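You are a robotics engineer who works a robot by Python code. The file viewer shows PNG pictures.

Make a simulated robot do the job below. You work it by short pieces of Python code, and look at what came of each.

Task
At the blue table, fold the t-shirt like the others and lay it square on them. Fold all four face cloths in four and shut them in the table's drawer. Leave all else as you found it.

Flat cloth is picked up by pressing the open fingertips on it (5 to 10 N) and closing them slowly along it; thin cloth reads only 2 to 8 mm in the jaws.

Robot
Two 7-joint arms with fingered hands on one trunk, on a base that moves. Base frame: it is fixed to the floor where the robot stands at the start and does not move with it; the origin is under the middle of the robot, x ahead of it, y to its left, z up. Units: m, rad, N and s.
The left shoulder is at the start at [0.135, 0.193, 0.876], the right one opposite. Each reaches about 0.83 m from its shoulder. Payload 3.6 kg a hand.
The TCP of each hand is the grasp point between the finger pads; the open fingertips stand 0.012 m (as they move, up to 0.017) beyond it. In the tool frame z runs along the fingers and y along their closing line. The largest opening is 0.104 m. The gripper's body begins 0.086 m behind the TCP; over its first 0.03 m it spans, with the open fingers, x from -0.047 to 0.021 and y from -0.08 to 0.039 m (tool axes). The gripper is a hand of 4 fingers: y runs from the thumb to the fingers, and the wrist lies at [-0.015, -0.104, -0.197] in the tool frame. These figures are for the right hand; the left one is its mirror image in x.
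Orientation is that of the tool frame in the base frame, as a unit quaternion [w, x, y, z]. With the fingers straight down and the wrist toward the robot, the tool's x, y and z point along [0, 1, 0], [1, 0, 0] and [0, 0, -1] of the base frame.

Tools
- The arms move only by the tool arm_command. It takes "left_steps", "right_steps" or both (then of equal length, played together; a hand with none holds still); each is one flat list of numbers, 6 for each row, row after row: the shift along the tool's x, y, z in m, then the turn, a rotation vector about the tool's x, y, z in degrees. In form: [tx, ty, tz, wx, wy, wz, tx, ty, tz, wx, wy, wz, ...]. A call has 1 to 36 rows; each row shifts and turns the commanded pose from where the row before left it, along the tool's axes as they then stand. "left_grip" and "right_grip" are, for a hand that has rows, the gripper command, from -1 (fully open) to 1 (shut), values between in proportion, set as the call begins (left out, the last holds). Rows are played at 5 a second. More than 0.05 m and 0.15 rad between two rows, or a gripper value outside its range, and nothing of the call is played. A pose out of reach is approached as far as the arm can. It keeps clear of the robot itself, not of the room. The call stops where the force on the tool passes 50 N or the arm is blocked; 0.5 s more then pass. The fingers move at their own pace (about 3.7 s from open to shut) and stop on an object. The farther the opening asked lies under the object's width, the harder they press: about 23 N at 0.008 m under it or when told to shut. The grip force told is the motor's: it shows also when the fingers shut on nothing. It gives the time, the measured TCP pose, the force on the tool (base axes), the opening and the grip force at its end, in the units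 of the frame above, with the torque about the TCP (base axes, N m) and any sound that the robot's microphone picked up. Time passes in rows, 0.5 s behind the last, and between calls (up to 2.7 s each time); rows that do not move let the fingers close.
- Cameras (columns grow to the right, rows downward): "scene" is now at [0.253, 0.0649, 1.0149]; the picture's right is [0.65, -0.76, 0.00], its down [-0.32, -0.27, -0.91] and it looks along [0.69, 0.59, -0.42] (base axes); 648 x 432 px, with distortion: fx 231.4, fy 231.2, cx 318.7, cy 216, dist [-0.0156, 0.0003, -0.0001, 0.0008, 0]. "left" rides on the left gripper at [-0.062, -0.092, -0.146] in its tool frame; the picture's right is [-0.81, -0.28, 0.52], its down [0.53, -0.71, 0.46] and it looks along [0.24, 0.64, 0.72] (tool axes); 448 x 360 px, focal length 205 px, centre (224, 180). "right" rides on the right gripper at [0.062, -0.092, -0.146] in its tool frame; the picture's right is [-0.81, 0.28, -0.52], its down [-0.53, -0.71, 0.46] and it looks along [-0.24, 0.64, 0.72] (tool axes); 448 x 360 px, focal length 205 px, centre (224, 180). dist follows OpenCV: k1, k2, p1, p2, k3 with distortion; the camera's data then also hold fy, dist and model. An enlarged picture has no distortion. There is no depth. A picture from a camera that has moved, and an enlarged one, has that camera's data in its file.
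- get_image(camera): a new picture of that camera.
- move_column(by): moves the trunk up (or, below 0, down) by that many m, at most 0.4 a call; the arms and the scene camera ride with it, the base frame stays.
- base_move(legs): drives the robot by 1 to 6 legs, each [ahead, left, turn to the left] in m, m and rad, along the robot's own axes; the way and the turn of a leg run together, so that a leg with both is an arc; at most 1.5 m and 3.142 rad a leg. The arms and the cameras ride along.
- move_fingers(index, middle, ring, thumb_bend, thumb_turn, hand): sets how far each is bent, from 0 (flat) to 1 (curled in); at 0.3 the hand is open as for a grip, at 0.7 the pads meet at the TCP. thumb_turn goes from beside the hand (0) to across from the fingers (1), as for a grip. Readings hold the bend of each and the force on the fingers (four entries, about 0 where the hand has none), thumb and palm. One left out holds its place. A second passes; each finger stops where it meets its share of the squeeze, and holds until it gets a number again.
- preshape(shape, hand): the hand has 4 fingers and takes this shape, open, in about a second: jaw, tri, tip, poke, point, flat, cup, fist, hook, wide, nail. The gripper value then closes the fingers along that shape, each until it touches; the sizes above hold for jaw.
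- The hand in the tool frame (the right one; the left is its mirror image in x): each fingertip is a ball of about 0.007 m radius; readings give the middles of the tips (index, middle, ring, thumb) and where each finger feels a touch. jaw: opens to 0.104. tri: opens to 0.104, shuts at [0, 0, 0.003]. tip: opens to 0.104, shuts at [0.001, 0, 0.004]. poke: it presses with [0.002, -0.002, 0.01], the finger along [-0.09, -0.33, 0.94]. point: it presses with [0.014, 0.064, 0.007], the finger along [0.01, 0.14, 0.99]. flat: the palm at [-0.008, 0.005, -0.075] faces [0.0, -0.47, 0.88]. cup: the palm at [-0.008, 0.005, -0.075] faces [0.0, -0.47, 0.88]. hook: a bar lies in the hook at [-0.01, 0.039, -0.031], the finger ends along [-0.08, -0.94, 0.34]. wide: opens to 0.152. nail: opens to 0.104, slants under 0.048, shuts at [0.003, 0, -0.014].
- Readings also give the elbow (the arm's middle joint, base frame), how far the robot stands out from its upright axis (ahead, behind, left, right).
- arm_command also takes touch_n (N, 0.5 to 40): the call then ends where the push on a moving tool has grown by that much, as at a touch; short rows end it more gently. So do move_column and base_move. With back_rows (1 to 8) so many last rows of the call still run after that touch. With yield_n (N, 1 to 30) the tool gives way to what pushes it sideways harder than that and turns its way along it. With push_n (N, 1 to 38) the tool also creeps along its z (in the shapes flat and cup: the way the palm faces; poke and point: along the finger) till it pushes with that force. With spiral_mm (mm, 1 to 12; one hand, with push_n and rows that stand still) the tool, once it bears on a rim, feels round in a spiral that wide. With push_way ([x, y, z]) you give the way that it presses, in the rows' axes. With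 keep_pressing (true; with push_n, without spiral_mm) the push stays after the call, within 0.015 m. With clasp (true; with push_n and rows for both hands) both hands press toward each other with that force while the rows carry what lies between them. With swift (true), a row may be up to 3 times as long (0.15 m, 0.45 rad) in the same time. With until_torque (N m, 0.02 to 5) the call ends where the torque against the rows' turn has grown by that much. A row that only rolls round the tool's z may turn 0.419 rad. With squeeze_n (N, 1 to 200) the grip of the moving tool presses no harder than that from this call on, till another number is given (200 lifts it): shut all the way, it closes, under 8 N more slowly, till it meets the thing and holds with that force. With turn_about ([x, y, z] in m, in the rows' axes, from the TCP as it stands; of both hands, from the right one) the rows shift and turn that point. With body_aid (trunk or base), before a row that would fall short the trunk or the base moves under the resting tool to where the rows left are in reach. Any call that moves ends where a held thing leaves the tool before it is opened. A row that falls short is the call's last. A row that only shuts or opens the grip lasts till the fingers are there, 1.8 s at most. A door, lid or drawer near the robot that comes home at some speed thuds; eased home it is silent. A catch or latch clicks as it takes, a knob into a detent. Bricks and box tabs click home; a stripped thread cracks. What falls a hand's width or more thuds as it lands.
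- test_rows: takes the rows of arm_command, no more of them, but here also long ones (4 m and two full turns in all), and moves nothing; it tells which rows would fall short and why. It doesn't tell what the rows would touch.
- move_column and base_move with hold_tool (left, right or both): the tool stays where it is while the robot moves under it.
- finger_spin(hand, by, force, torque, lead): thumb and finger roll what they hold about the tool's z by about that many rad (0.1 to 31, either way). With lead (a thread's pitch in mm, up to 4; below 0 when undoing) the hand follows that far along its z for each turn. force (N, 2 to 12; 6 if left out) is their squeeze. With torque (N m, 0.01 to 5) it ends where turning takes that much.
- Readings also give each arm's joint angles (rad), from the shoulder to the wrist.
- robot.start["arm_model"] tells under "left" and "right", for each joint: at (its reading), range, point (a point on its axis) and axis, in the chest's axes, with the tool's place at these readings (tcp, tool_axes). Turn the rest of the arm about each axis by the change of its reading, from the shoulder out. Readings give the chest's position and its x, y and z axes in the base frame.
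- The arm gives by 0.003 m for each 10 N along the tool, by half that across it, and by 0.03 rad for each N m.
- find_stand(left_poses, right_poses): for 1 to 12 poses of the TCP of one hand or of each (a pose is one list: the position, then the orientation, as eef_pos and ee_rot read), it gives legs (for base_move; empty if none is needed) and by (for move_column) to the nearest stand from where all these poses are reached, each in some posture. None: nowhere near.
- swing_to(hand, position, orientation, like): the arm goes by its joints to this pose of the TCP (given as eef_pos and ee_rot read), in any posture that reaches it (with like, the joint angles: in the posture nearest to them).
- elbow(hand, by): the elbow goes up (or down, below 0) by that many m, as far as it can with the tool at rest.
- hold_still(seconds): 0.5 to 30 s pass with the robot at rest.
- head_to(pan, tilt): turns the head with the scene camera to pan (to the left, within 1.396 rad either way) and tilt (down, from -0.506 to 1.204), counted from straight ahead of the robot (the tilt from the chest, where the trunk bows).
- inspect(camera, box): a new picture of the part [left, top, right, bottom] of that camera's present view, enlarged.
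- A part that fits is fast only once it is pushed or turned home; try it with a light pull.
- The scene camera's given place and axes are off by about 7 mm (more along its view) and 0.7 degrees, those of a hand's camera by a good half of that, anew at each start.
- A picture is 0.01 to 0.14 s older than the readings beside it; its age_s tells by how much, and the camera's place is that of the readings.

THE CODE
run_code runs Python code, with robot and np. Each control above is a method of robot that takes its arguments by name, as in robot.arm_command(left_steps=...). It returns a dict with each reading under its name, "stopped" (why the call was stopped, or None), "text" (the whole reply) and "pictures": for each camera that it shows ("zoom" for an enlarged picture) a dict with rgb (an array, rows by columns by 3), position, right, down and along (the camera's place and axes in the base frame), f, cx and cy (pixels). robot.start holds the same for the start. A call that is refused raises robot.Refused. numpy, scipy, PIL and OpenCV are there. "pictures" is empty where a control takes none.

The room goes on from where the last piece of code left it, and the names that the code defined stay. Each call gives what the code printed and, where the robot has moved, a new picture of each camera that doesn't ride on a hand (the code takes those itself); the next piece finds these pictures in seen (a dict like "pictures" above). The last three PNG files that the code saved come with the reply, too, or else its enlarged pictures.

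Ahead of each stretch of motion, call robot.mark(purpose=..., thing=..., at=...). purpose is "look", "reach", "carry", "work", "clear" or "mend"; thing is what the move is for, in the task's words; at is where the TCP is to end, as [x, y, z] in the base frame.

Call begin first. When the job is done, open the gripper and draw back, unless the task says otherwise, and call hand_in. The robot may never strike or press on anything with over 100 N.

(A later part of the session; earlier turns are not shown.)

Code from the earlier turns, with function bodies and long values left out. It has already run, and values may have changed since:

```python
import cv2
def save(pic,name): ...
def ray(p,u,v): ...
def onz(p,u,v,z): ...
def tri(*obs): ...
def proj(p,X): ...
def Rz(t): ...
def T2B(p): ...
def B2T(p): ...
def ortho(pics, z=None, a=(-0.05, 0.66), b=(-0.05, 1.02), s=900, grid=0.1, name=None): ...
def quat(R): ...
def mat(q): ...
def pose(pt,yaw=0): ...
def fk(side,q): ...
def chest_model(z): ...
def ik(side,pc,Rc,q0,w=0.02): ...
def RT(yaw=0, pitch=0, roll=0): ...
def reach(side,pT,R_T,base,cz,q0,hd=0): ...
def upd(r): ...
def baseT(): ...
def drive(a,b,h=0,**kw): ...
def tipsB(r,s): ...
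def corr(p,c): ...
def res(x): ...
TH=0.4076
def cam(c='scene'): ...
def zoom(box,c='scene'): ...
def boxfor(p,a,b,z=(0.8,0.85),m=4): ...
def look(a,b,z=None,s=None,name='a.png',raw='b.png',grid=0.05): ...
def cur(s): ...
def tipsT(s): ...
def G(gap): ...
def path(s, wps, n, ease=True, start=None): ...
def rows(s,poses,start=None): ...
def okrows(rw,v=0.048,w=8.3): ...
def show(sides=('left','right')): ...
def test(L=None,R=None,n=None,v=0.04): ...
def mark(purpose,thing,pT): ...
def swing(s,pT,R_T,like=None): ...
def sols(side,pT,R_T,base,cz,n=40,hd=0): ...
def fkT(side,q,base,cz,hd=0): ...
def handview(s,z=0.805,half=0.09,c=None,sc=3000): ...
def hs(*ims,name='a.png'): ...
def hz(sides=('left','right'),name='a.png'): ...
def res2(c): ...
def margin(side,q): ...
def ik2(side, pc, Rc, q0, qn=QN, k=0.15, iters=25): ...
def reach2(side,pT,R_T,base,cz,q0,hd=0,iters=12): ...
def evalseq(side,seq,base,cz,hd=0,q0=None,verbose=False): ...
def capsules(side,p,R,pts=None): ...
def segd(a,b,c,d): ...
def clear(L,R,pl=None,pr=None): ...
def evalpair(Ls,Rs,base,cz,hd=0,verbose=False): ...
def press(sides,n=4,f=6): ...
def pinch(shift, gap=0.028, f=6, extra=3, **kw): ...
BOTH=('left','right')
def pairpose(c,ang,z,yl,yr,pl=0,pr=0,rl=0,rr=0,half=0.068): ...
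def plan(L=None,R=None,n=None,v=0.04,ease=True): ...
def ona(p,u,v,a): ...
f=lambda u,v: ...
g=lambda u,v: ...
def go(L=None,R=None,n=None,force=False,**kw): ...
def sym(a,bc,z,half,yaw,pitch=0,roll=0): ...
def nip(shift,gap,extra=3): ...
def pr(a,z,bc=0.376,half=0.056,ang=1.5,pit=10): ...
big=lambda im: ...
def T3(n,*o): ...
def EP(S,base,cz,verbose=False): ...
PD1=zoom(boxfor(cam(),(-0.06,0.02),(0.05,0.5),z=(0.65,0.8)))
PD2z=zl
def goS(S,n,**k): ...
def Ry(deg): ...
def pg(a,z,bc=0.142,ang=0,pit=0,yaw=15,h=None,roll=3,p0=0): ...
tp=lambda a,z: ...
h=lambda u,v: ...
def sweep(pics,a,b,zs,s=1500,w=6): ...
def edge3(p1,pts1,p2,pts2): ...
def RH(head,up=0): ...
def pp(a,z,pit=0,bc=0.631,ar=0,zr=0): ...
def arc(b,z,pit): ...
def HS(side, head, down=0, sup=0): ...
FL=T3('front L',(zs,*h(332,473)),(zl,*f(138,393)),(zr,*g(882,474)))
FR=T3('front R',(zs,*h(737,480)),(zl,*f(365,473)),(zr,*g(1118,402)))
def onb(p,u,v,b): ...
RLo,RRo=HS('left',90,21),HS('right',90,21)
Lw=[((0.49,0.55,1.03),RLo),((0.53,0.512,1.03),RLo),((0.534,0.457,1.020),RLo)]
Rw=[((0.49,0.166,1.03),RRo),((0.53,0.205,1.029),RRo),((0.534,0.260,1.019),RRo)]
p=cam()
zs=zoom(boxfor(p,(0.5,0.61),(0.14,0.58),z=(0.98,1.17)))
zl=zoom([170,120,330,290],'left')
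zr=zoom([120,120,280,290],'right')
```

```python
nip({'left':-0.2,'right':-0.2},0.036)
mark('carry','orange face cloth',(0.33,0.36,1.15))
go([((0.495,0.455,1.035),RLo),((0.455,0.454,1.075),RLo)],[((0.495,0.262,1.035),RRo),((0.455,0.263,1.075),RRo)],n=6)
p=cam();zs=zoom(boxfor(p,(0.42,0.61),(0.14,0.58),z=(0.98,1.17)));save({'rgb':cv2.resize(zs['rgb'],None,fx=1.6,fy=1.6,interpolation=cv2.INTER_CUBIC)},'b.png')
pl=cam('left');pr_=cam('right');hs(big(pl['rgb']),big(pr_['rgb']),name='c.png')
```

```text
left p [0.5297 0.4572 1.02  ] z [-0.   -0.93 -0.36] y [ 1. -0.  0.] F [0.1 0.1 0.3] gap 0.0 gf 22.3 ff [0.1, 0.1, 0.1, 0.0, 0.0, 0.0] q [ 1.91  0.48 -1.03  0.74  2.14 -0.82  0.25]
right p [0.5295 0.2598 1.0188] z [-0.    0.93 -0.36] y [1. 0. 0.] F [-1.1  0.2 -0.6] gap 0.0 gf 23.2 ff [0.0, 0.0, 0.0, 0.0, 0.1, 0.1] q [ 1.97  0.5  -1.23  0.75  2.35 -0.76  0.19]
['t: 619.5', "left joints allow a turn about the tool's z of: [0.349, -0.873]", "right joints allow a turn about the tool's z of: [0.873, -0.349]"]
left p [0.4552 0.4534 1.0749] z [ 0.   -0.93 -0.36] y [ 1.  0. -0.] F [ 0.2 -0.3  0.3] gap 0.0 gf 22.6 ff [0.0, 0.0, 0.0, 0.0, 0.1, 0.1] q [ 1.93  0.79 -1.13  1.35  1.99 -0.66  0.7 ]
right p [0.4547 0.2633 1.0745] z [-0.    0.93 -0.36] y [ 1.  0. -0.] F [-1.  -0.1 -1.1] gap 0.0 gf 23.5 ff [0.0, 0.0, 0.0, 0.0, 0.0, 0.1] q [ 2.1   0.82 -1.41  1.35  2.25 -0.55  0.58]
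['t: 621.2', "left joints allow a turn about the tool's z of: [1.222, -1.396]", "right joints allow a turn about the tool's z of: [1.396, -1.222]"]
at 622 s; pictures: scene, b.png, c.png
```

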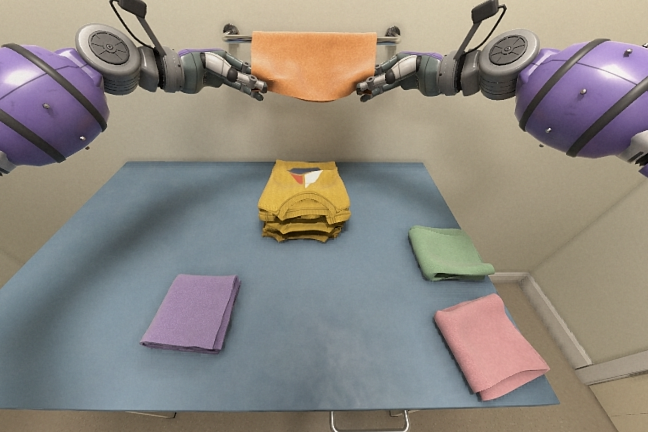

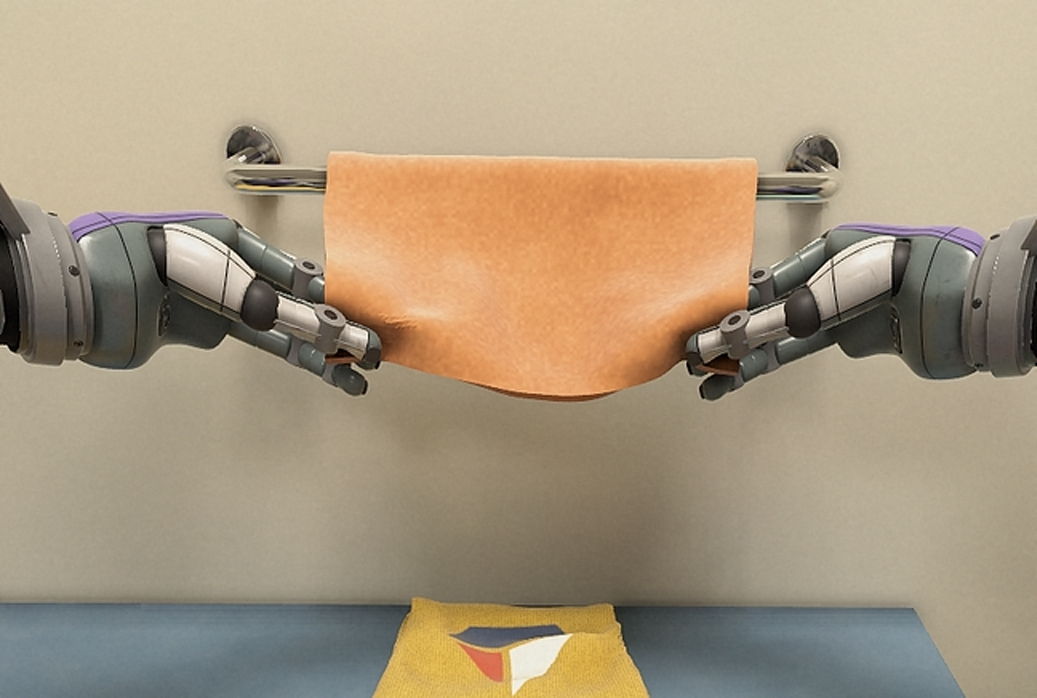

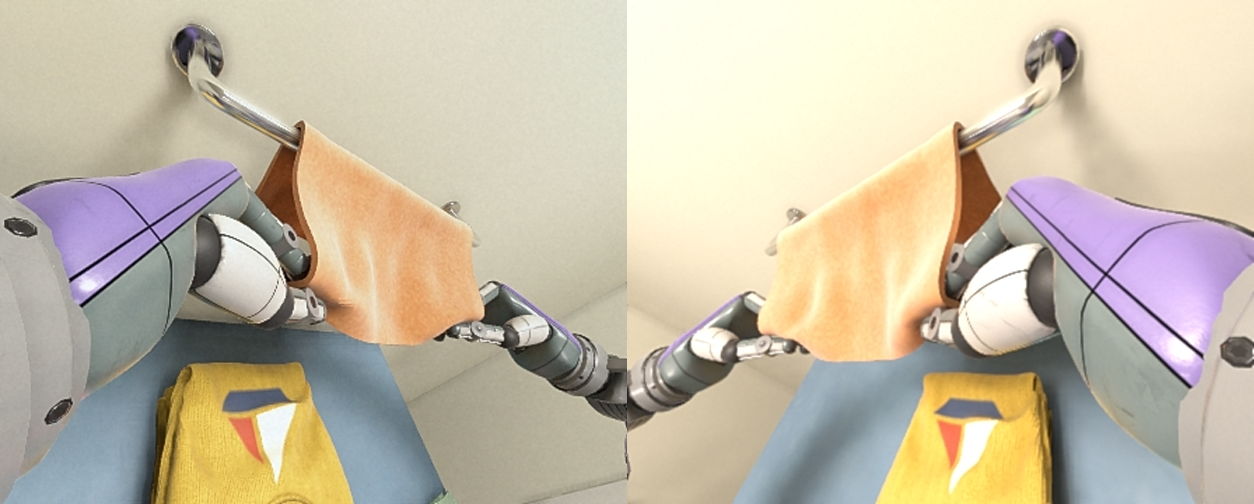

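```python
RLo,RRo=HS('left',90,25),HS('right',90,25)
Lw=[((0.415,0.457,1.15),RLo)];Rw=[((0.415,0.260,1.15),RRo)]
test(Lw,Rw,n=5)
go(Lw,Rw,n=5)
drive(-0.475,0.34)
show()
p=cam();zs=zoom(boxfor(p,(0.1,0.25),(0.16,0.52),z=(0.88,1.18)));save({'rgb':cv2.resize(zs['rgb'],None,fx=1.6,fy=1.6,interpolation=cv2.INTER_CUBIC)},'b.png')
pl=cam('left');pr_=cam('right');hs(big(pl['rgb']),big(pr_['rgb']),name='c.png')
```

```text
every row is in reach
left fingertips at the last pose, as now bent (base frame): [[0.964, 0.774, 1.155], [0.959, 0.78, 1.138], [0.953, 0.789, 1.125], [0.95, 0.772, 1.147]]
right fingertips at the last pose, as now bent (base frame): [[1.037, 0.605, 1.155], [1.04, 0.598, 1.138], [1.041, 0.587, 1.126], [1.029, 0.597, 1.147]]
left p [0.4148 0.4572 1.1505] z [ 0.   -0.91 -0.42] y [1. 0. 0.] F [0.4 0.1 0. ] gap 0.0 gf 22.6 ff [0.0, 0.0, 0.1, 0.1, 0.1, 0.1] q [ 2.14  0.88 -1.2   1.5   1.9  -0.76  0.95]
right p [0.4157 0.2605 1.1509] z [ 0.    0.9  -0.43] y [ 1. -0.  0.] F [-0.9  0.8 -0.7] gap 0.0 gf 23.2 ff [0.0, 0.0, 0.0, 0.1, 0.0, 0.0] q [ 2.36  0.9  -1.53  1.5   2.12 -0.62  0.85]
['t: 625.6', "left joints allow a turn about the tool's z of: [1.571, -1.571]", "right joints allow a turn about the tool's z of: [1.571, -1.571]"]
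base [-0.4747  0.3318 -0.0016]
left p [0.1687 0.4318 1.1506] z [ 0.   -0.91 -0.42] y [1. 0. 0.] F [0.2 0.  0.3] gap 0.0 gf 23.1 ff [0.1, 0.0, 0.0, 0.0, 0.0, 0.0] q [ 2.14  0.88 -1.2   1.5   1.9  -0.76  0.95]
right p [0.1692 0.2351 1.1508] z [ 0.01  0.9  -0.43] y [ 1.   -0.01  0.  ] F [-0.8  0.4 -0.7] gap 0.0 gf 23.5 ff [0.1, 0.1, 0.1, 0.0, 0.0, 0.0] q [ 2.36  0.9  -1.53  1.5   2.12 -0.62  0.85]
['t: 627.8']
at 629 s; pictures: scene, b.png, c.png
```

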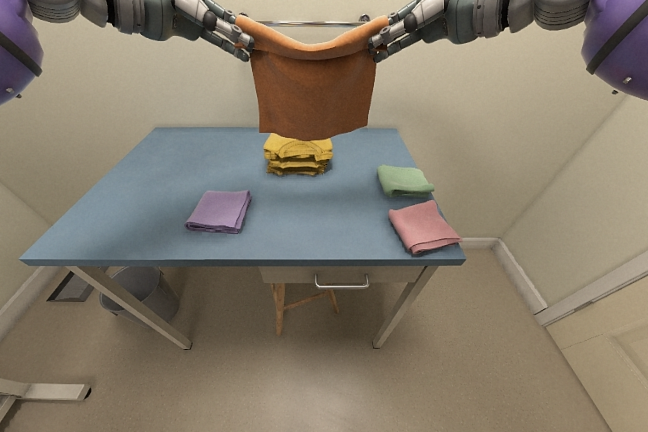

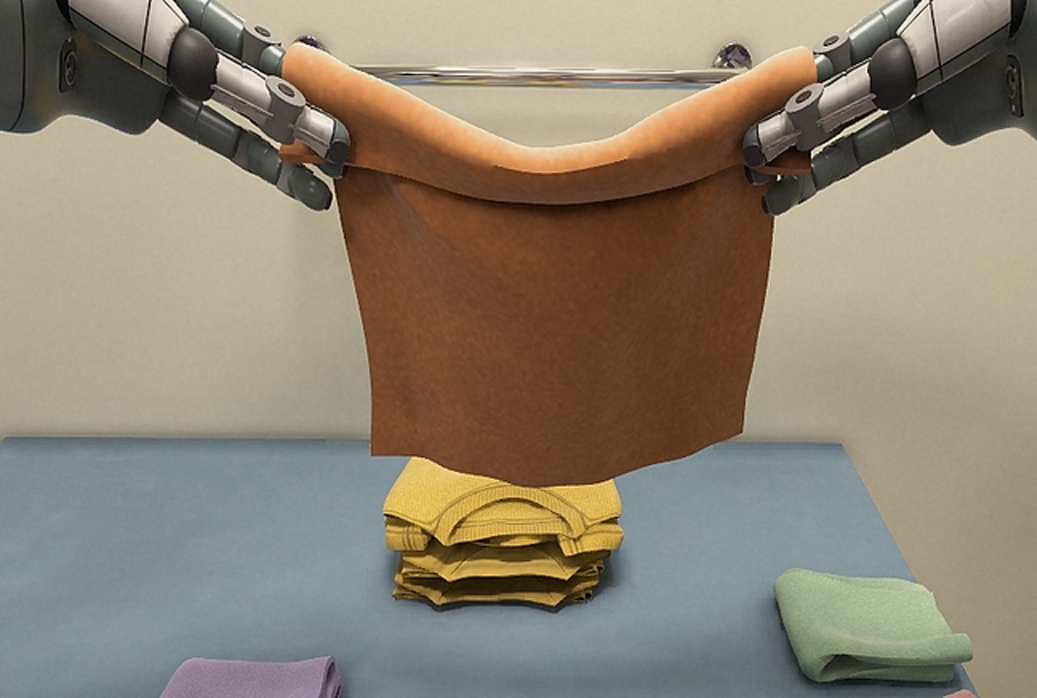

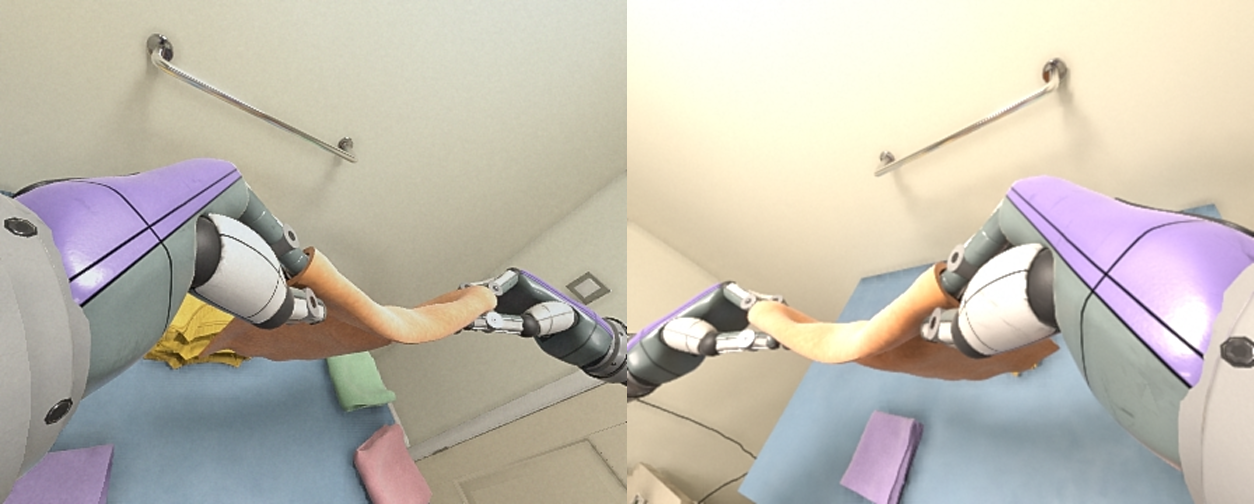

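```python
T3('botL',(zs,*h(372,456)),(pl,*f(199,359)))
T3('botR',(zs,*h(744,433)),(pr_,*g(1059,346)))
edge3(pl,[f(240,357),f(290,359),f(330,355)],zs,[h(*q) for q in [(372,456),(420,458),(470,474),(540,487),(600,481),(650,465),(700,448),(744,433)]])
PD3=zoom(boxfor(cam(),(-0.06,0.02),(0.05,0.5),z=(0.65,0.8)));save({'rgb':cv2.resize(PD3['rgb'],None,fx=1.6,fy=1.6,interpolation=cv2.INTER_CUBIC)},'a.png')
save({'rgb':cv2.resize(PD1['rgb'],None,fx=1.6,fy=1.6,interpolation=cv2.INTER_CUBIC)},'b.png')
save({'rgb':big(PD2z['rgb'])},'c.png')
```

```text
botL [0.218 0.448 0.975] [0.0011, 0.0011]
botR [0.238 0.208 0.984] [0.0037, 0.0037]
   [0.228 0.395 0.96 ] [0.0, 0.0] 50
   [0.229 0.321 0.95 ] [0.0001, 0.0001] 99
   [0.225 0.265 0.966] [0.0001, 0.0001] 144
at 631 s; pictures: a.png, b.png, c.png
```

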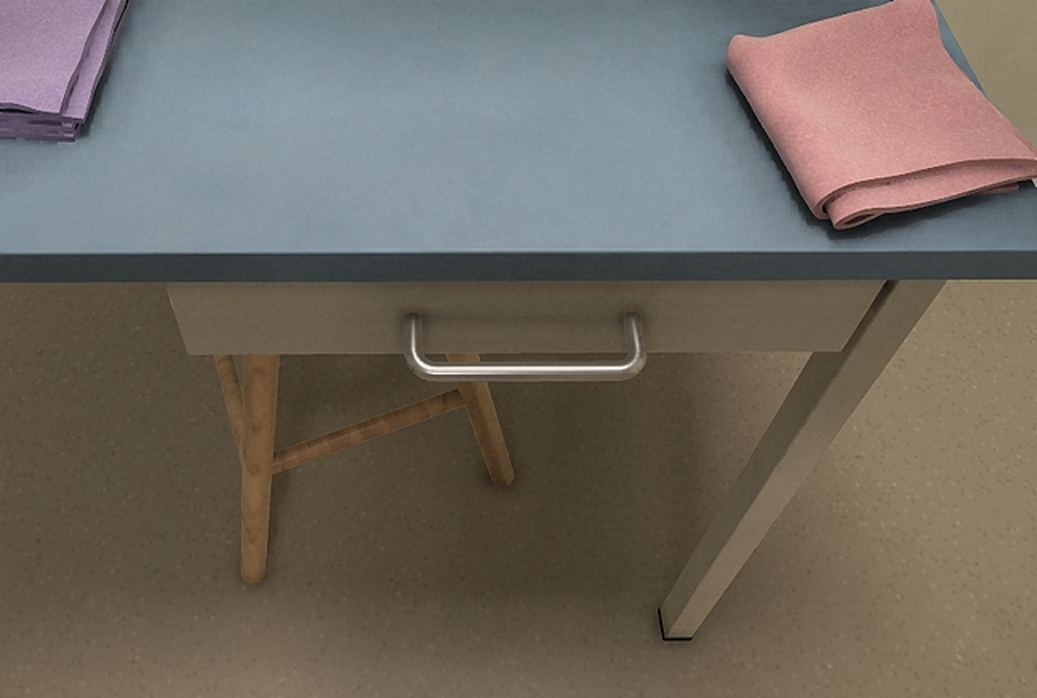

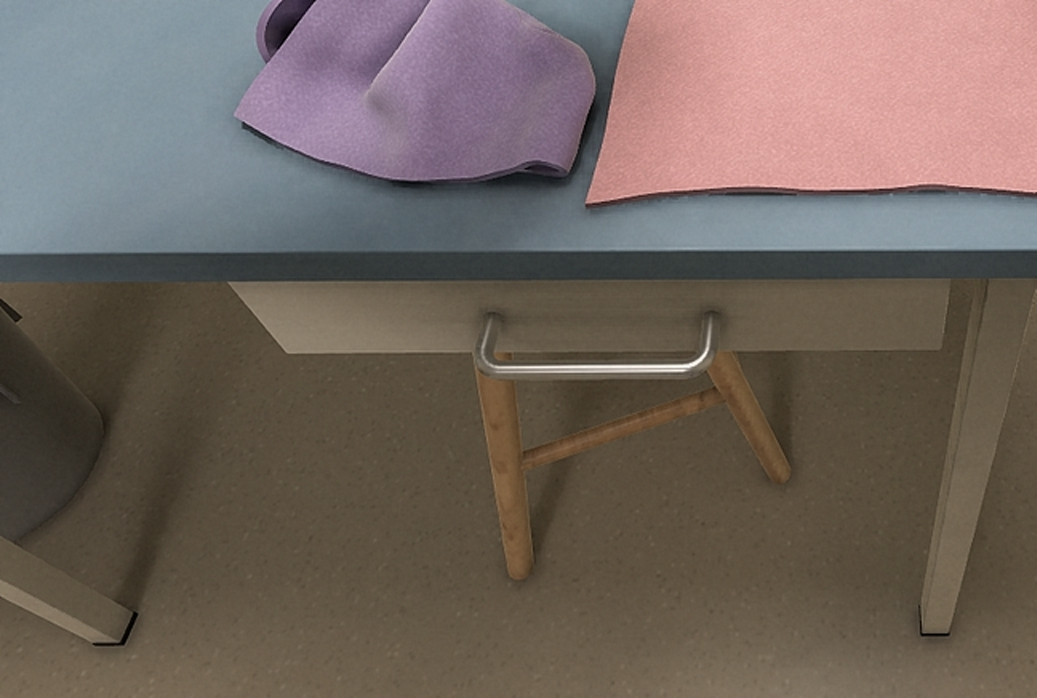

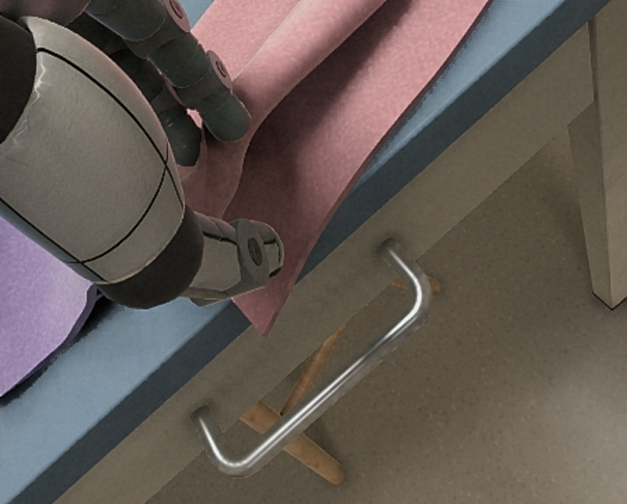

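```python
def po(a,z,bc=0.335,hf=0.1005,dn=25,hd=90,sup=0,da=0): return ((a+da,bc+hf,z),HS('left',hd,dn,sup)),((a-da,bc-hf,z),HS('right',hd,dn,sup))
S=[po(0.08,1.09),po(0.018,1.028),po(0.036,1.0),po(0.10,0.965),po(0.165,0.922),po(0.20,0.895)]
mark('work','orange face cloth',(0.11,0.335,0.855))
t=robot.test_rows(**plan([s[0] for s in S],[s[1] for s in S],20,0.04))['text'];print(t[:400])
if t.startswith('every'):
    goS(S,n=20)
    zz=look((0.0,0.32),(0.15,0.52),0.803,name='a.png',raw='b.png');hz(name='c.png')
```

```text
every row is in reach
left fingertips at the last pose, as now bent (base frame): [[0.775, 0.669, 0.899], [0.77, 0.675, 0.882], [0.764, 0.684, 0.869], [0.762, 0.667, 0.891]]
right fingertips at the last pose, as now bent (base frame): [[0.849, 0.496, 0.899], [0.852, 0.489, 0.882], [0.853, 0.478, 0.87], [0.841, 0.488, 0.891]]
left p [0.2005 0.436  0.8951] z [-0.   -0.91 -0.42] y [ 1. -0. -0.] F [ 0.1 -0.2  0.4] gap 0.0 gf 22.7 ff [0.0, 0.1, 0.1, 0.0, 0.0, 0.1] q [ 1.59  0.75 -1.09  1.28  2.09 -0.53  0.3 ]
right p [0.2004 0.2342 0.8953] z [-0.    0.91 -0.42] y [ 1.  0. -0.] F [-0.8  0.7 -0.8] gap 0.0 gf 22.9 ff [0.0, 0.0, 0.0, 0.1, 0.0, 0.0] q [ 1.69  0.77 -1.27  1.28  2.26 -0.46  0.22]
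['t: 636.5', "left joints allow a turn about the tool's z of: [0.873, -1.745]", "right joints allow a turn about the tool's z of: [1.745, -0.873]"]
at 637 s; pictures: scene, a.png, b.png, c.png
```

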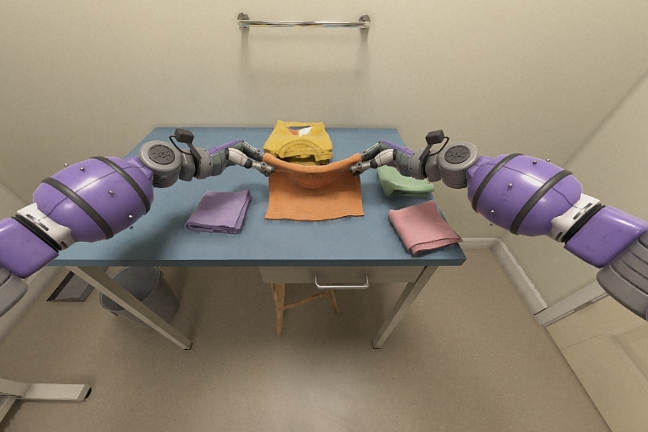

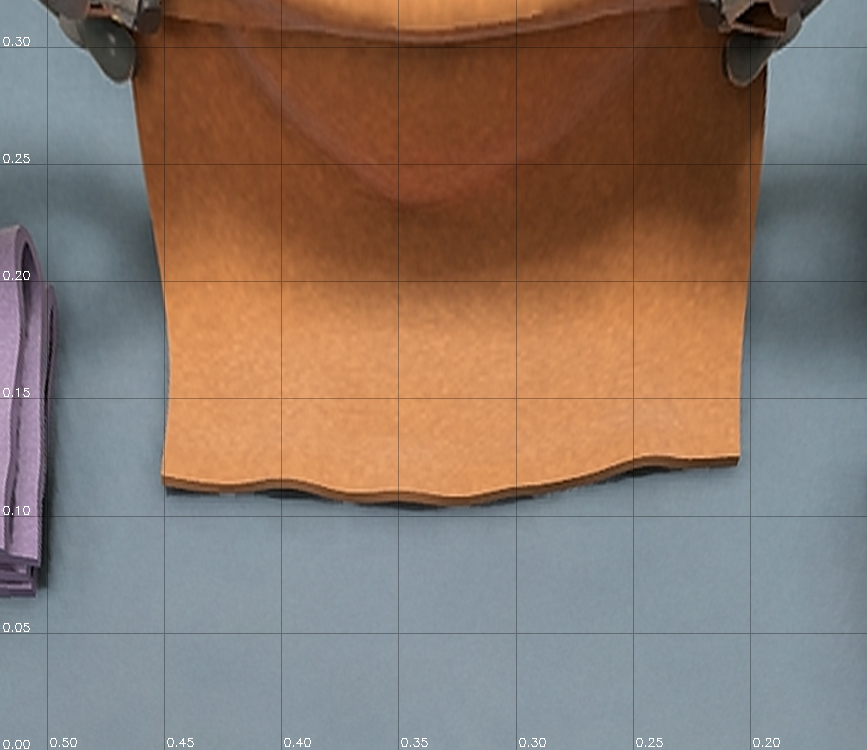

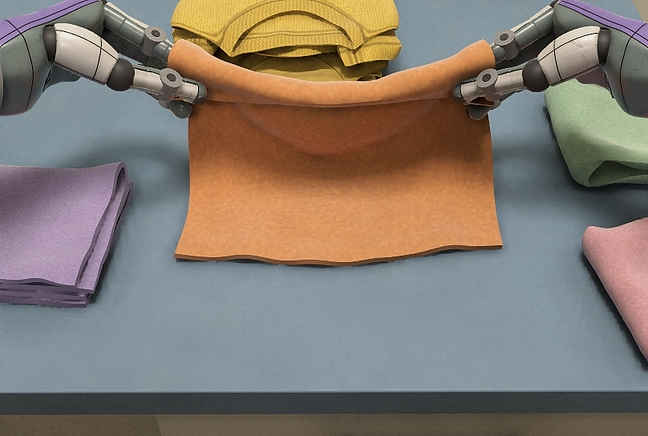

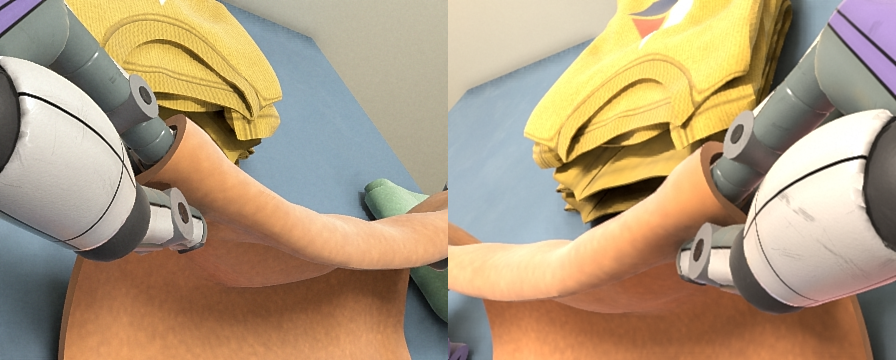

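```python
S=[po(0.222,0.868,bc=0.331,dn=30),po(0.182,0.868,bc=0.329,dn=32,da=-0.002),po(0.147,0.852,bc=0.328,dn=33,da=-0.004)]
t=robot.test_rows(**plan([s[0] for s in S],[s[1] for s in S],11,0.04))['text'];print(t[:200])
goS(S,n=11)
zz=look((0.0,0.32),(0.15,0.52),0.81,name='a.png',raw='b.png');hz(name='c.png')
```

```text
every row is in reach
left fingertips at the last pose, as now bent (base frame): [[0.726, 0.639, 0.855], [0.72, 0.647, 0.839], [0.713, 0.658, 0.828], [0.712, 0.638, 0.848]]
right fingertips at the la
left p [0.143  0.4282 0.8513] z [ 0.   -0.84 -0.55] y [ 1.   -0.    0.01] F [ 0.3 -0.   0.4] gap 0.0 gf 23.3 ff [0.1, 0.0, 0.0, 0.0, 0.0, 0.0] q [ 1.65  0.91 -1.37  1.58  1.81 -0.3   0.6 ]
right p [0.1511 0.2287 0.8518] z [ 0.    0.84 -0.54] y [ 1. -0.  0.] F [-0.9  0.7 -0.7] gap 0.0 gf 23.0 ff [0.0, 0.0, 0.0, 0.0, 0.0, 0.1] q [ 1.75  0.91 -1.5   1.53  2.07 -0.27  0.4 ]
['t: 639.6', "left joints allow a turn about the tool's z of: [0.0, 0.0]", "right joints allow a turn about the tool's z of: [0.0, -1.222]"]
at 640 s; pictures: scene, a.png, b.png, c.png
```

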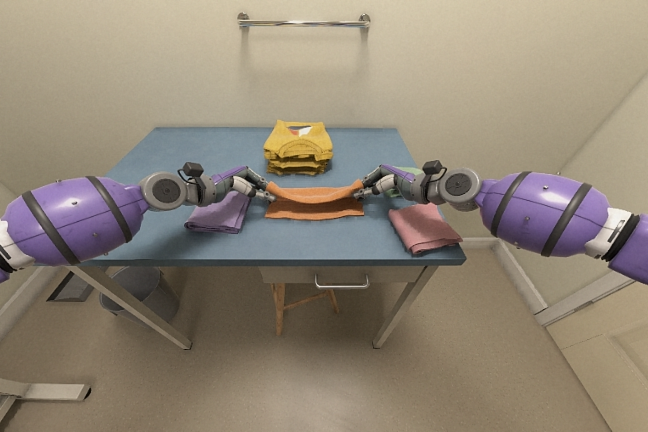

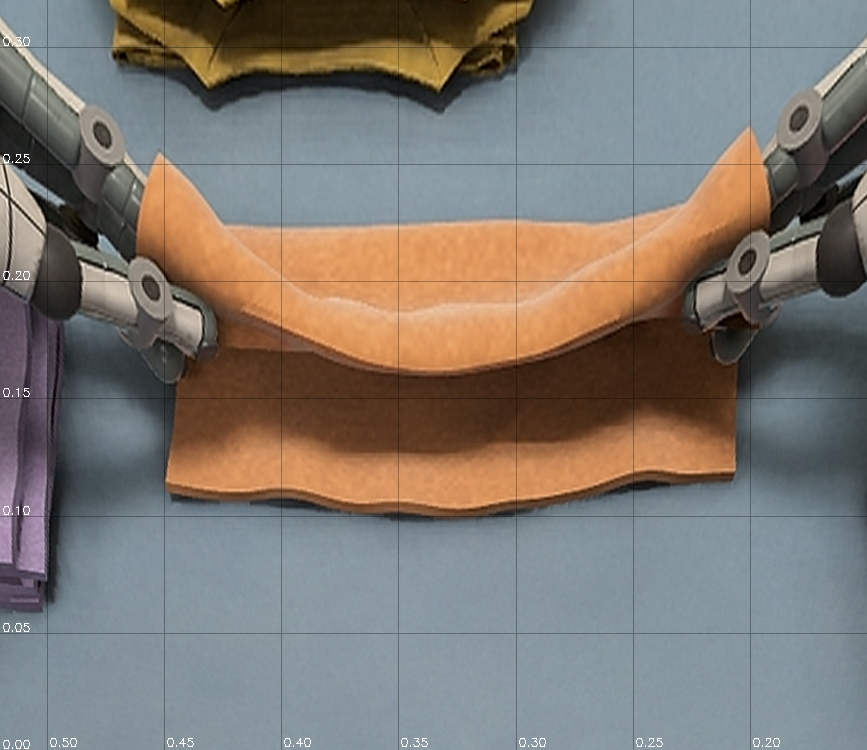

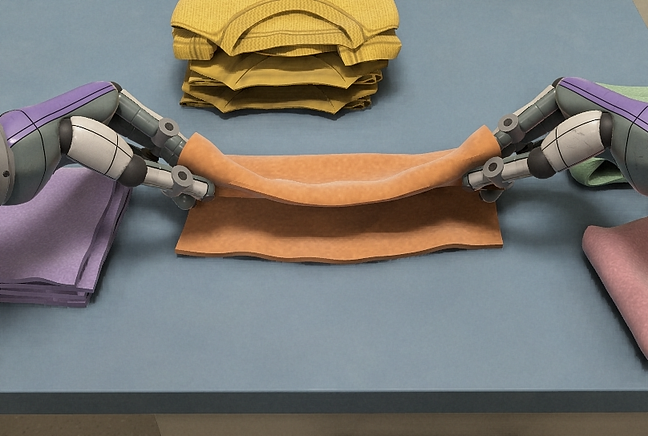

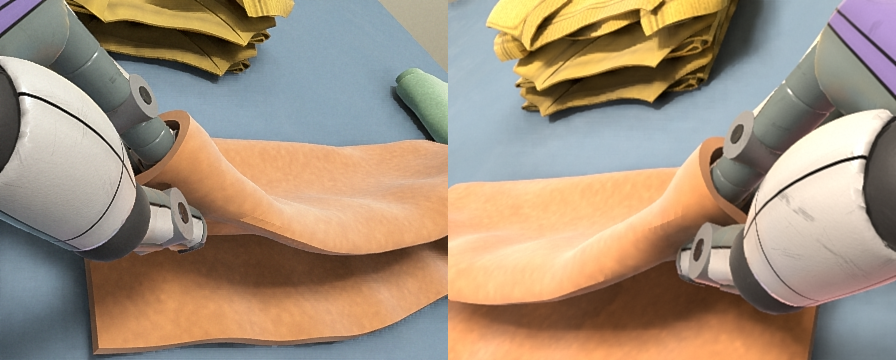

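```python
goS([po(0.167,0.851,bc=0.328,dn=33,da=-0.004)],n=3,quiet=True)
mark('clear','orange face cloth',(0.15,0.33,0.9))
S=[po(0.160,0.851,bc=0.328,dn=33,da=-0.004,hf=0.102),po(0.153,0.856,bc=0.328,dn=33,da=-0.004,hf=0.112),po(0.15,0.872,bc=0.328,dn=33,da=-0.004,hf=0.142),po(0.15,0.90,bc=0.328,dn=36,da=-0.004,hf=0.165)]
S=[(l+(t,),r+(t,)) for (l,r),t in zip(S,(0.25,0.5,0.78,1))]
goS(S,n=11,lg=G(0.032),rg=G(0.032),ease=False)
zz=look((0.0,0.32),(0.15,0.52),0.81,name='a.png',raw='b.png')
pl=cam('left');pr_=cam('right');hs(big(pl['rgb']),big(pr_['rgb']),name='c.png')
```

```text
left p [0.1455 0.4927 0.8998] z [-0.   -0.81 -0.59] y [ 1. -0. -0.] F [ 0.3 -0.   0.2] gap 0.0342 gf 0.1 ff [0.0, 0.0, 0.1, 0.0, 0.1, 0.1] q [ 1.7   1.03 -1.27  1.57  1.94 -0.5   0.49]
right p [0.1547 0.1621 0.9001] z [ 0.    0.81 -0.59] y [ 1. -0.  0.] F [-0.8  0.2 -0.7] gap 0.0324 gf 0.0 ff [0.1, 0.1, 0.0, 0.0, 0.0, 0.0] q [ 1.82  1.03 -1.44  1.51  2.11 -0.47  0.35]
['t: 643.4', "left joints allow a turn about the tool's z of: [1.396, -2.269]", "right joints allow a turn about the tool's z of: [2.094, -1.222]"]
at 643 s; pictures: scene, a.png, b.png, c.png
```

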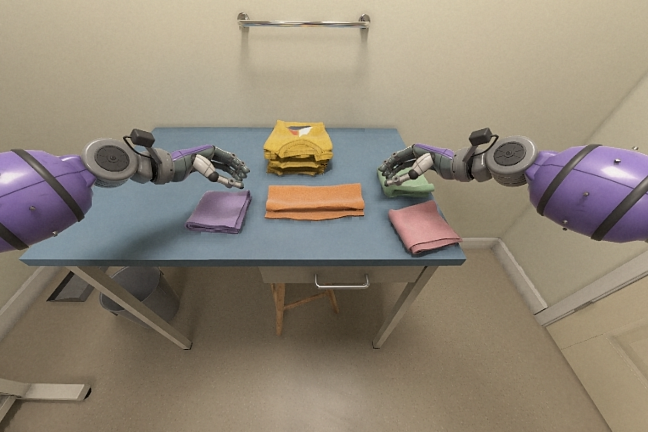

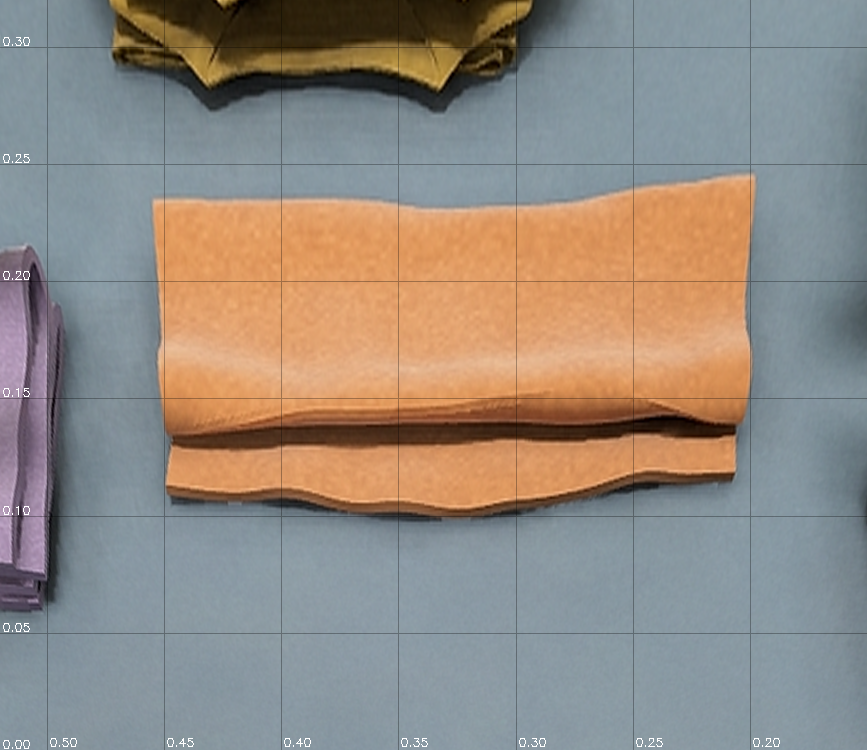

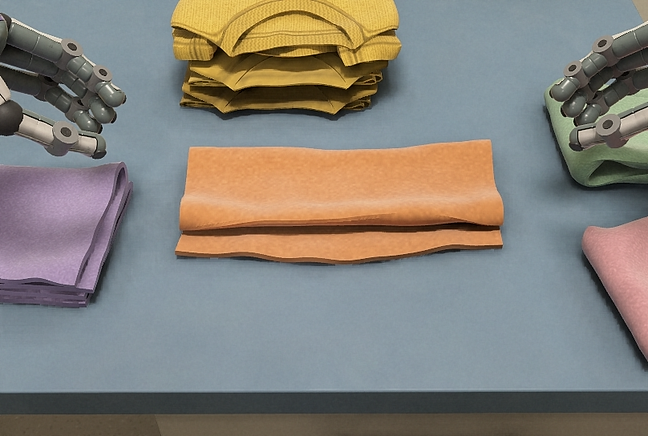

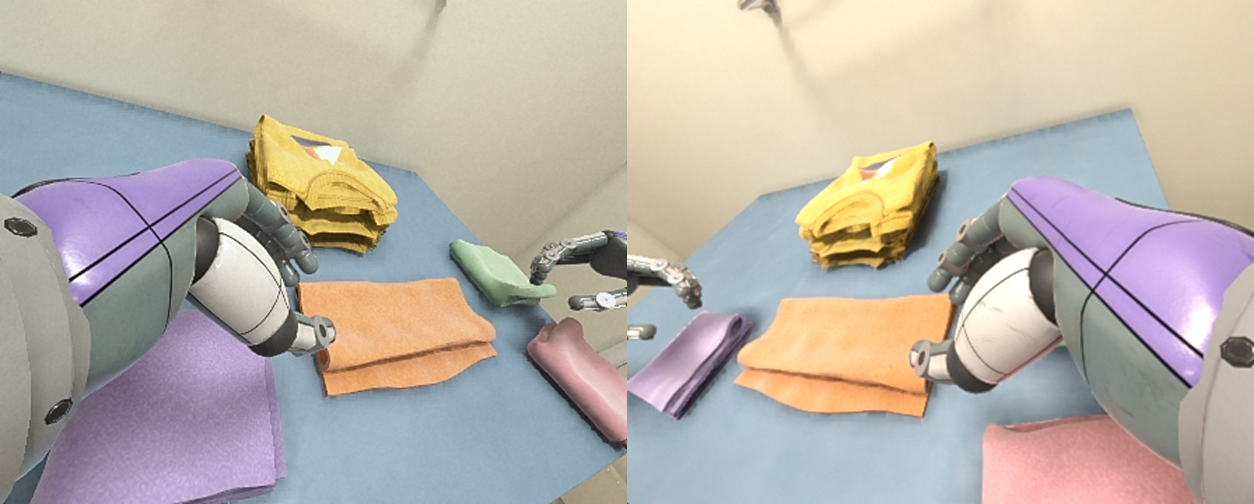

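```python
mark('mend','orange face cloth',(0.207,0.328,0.82))
Lw=[((0.19,0.425,0.885),RT(-12,3,-15)),((0.202,0.403,0.828),RT(-15,3,-3))]
Rw=[((0.197,0.231,0.885),RT(12,3,15)),((0.208,0.253,0.828),RT(15,3,3))]
test(Lw,Rw,n=12)
go(Lw,Rw,n=12,lg=G(0.03),rg=G(0.03))
hs(handview('left',0.813,0.07),handview('right',0.813,0.07),name='a.png')
```

```text
every row is in reach
left fingertips at the last pose, as now bent (base frame): [[0.808, 0.641, 0.825], [0.805, 0.658, 0.824], [0.803, 0.674, 0.828], [0.76, 0.64, 0.823]]
right fingertips at the last pose, as now bent (base frame): [[0.861, 0.528, 0.825], [0.872, 0.515, 0.826], [0.883, 0.503, 0.828], [0.828, 0.494, 0.824]]
left p [0.2018 0.4026 0.8279] z [ 0.04 -0.07 -1.  ] y [ 0.96 -0.26  0.06] F [0.2 0.4 0.2] gap 0.0298 gf 0.0 ff [0.1, 0.0, 0.0, 0.0, 0.0, 0.1] q [ 2.    0.52 -1.64  1.37  1.02 -0.84  0.83]
right p [0.207  0.2539 0.8278] z [ 0.04  0.06 -1.  ] y [0.96 0.26 0.05] F [-0.1  0.4 -0.2] gap 0.0309 gf 0.1 ff [0.0, 0.0, 0.1, 0.0, 0.0, 0.0] q [ 2.15  0.5  -1.88  1.34  1.16 -0.7   0.86]
['t: 646.3', "left joints allow a turn about the tool's z of: [1.222, -1.571]", "right joints allow a turn about the tool's z of: [1.571, -0.175]"]
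at 646 s; pictures: scene, a.png
```

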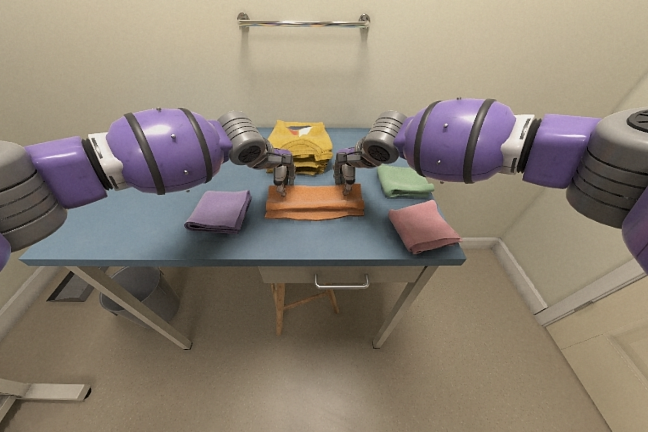

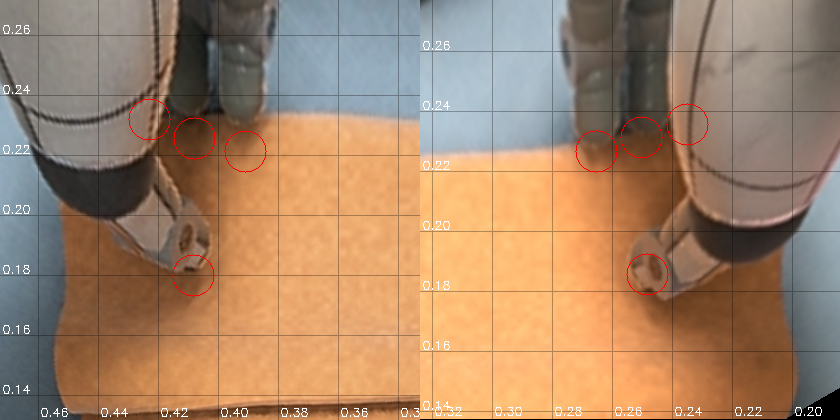

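```python
go([((0.202,0.403,0.824),RT(-15,3,-3))],[((0.202,0.253,0.824),RT(15,3,3))],n=1,quiet=True)
press(BOTH,5,7)
pinch({'left':1,'right':1},gap=0.03,f=7)
pL,pR=cur('left')[0],cur('right')[0];half=np.linalg.norm((pL-pR)[:2])/2;print(half)
goS([pg(0.205,0.855,bc=0.328,pit=0),pg(0.165,0.905,bc=0.328,pit=0),pg(0.12,0.935,bc=0.328,pit=0)],n=8)
p=cam();zs=zoom(boxfor(p,(0.05,0.2),(0.18,0.48),z=(0.8,0.95)));save({'rgb':cv2.resize(zs['rgb'],None,fx=1.6,fy=1.6,interpolation=cv2.INTER_CUBIC)},'b.png')
pl=cam('left');pr_=cam('right');hs(big(pl['rgb']),big(pr_['rgb']),name='c.png')
```

```text
left p [0.2022 0.403  0.817 ] z [ 0.04 -0.06 -1.  ] y [ 0.96 -0.26  0.05] F [0.1 0.4 6.8] gap 0.0288 gf 0.0 ff [0.1, 0.0, 0.0, 0.0, 0.1, 0.0] q [ 2.    0.51 -1.66  1.35  1.01 -0.82  0.83]
right p [0.202  0.2533 0.8167] z [ 0.04  0.07 -1.  ] y [0.96 0.26 0.05] F [-0.8  0.1  4.8] gap 0.0304 gf 4.0 ff [0.0, 0.0, 0.0, 0.1, 0.0, 0.0] q [ 2.12  0.5  -1.88  1.35  1.12 -0.7   0.89]
['t: 648.5', "left joints allow a turn about the tool's z of: [1.222, -1.571]", "right joints allow a turn about the tool's z of: [1.571, -0.175]"]
left p [0.2171 0.3981 0.8172] z [ 0.04 -0.06 -1.  ] y [ 0.96 -0.26  0.05] F [-0.2  0.2  5.5] gap 0.0 gf 23.1 ff [0.0, 0.1, 0.0, 0.0, 0.1, 0.0] q [ 1.99  0.46 -1.65  1.26  1.05 -0.81  0.78]
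right p [0.2168 0.2594 0.8159] z [ 0.04  0.07 -1.  ] y [0.96 0.26 0.06] F [-1.5  1.   7.6] gap 0.007 gf 23.2 ff [0.0, 0.0, 0.0, 0.0, 0.2, 0.0] q [ 2.11  0.46 -1.86  1.26  1.16 -0.68  0.83]
['t: 650.9', "left joints allow a turn about the tool's z of: [1.047, -1.396]", "right joints allow a turn about the tool's z of: [1.396, -0.175]"]
0.06932324646177498
left p [0.1208 0.3991 0.9312] z [-0.02 -0.05 -1.  ] y [ 0.97 -0.26 -0.  ] F [ 0.4 -0.3 -0.3] gap 0.0 gf 23.1 ff [0.0, 0.0, 0.0, 0.0, 0.0, 0.0] q [ 2.21  0.66 -1.59  1.77  1.15 -1.14  0.96]
right p [0.1207 0.2579 0.9311] z [-0.02  0.05 -1.  ] y [ 0.97  0.25 -0.01] F [ 0.1  0.6 -0.6] gap 0.0039 gf 23.1 ff [0.0, 0.0, 0.0, 0.0, 0.0, 0.0] q [ 2.38  0.66 -1.82  1.77  1.24 -1.    1.  ]
['t: 652.9', "left joints allow a turn about the tool's z of: [1.92, -2.269]", "right joints allow a turn about the tool's z of: [2.269, -2.094]"]
at 654 s; pictures: scene, b.png, c.png
```

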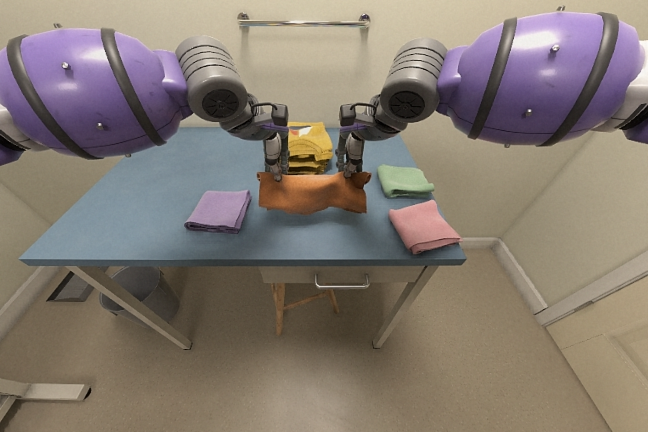

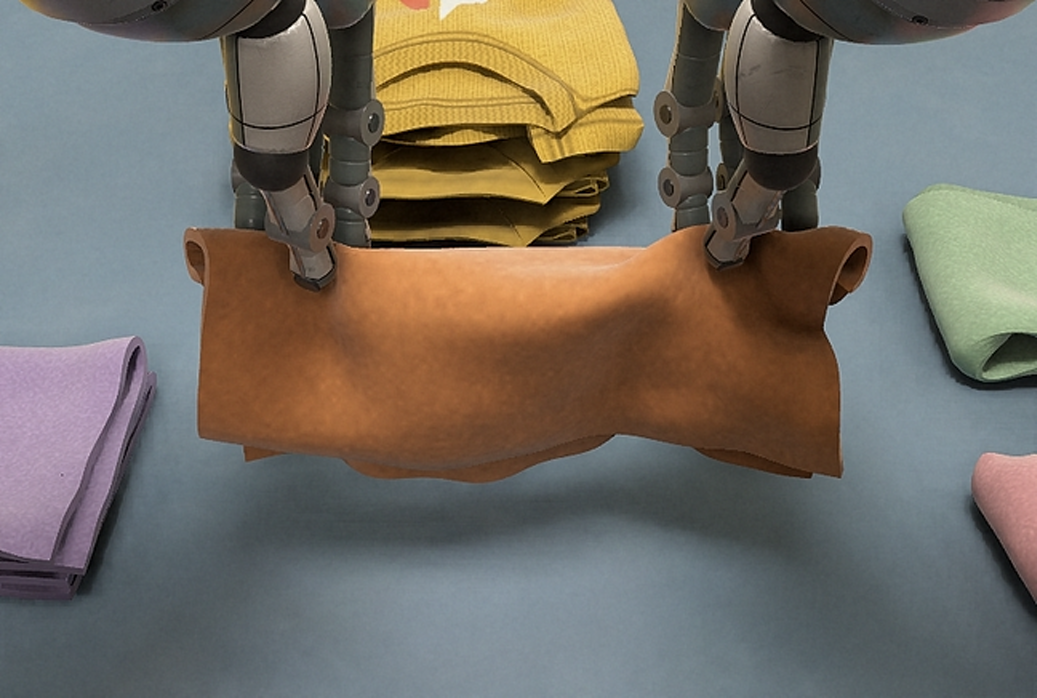

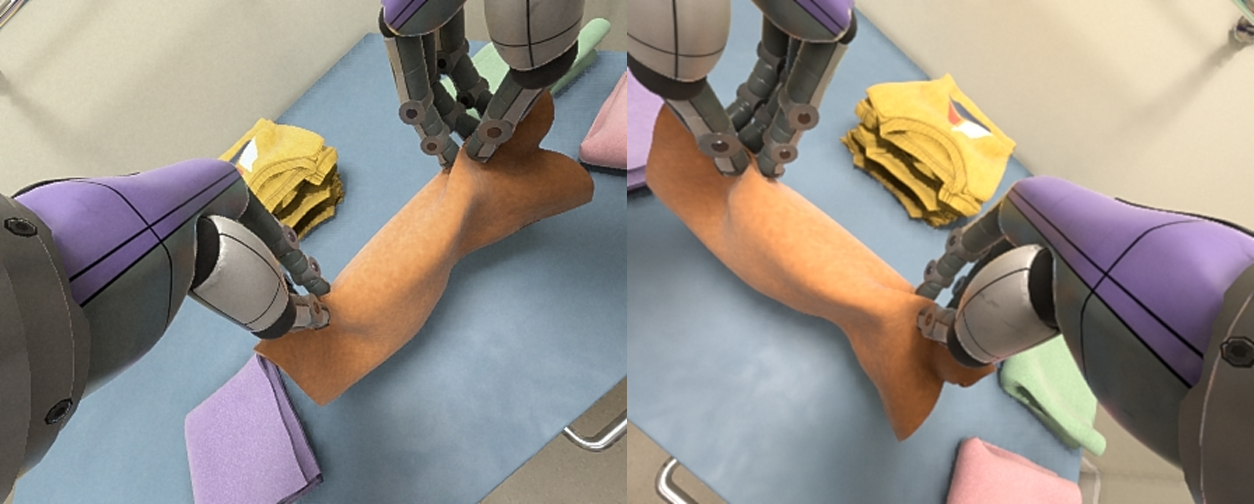

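```python
T3('top L',(zs,*h(200,435)),(pl,*f(322,404)))
T3('top R',(zs,*h(843,470)),(pr_,*g(900,440)))
T3('fold L',(zs,*h(186,232)),(pl,*f(255,348)))
z1=zoom([250,165,315,225]);z2=zoom([310,165,375,225])
hs(z1['rgb'],z2['rgb'],name='a.png')
zl=zoom([170,200,330,310],'left');zr=zoom([120,200,280,330],'right')
hs(big(zl['rgb']),big(zr['rgb']),name='b.png')
```

```text
top L [0.094 0.45  0.863] [0.0005, 0.0005]
top R [0.071 0.217 0.867] [0.0007, 0.0007]
fold L [0.124 0.447 0.931] [0.0005, 0.0005]
at 654 s; pictures: a.png, b.png
```

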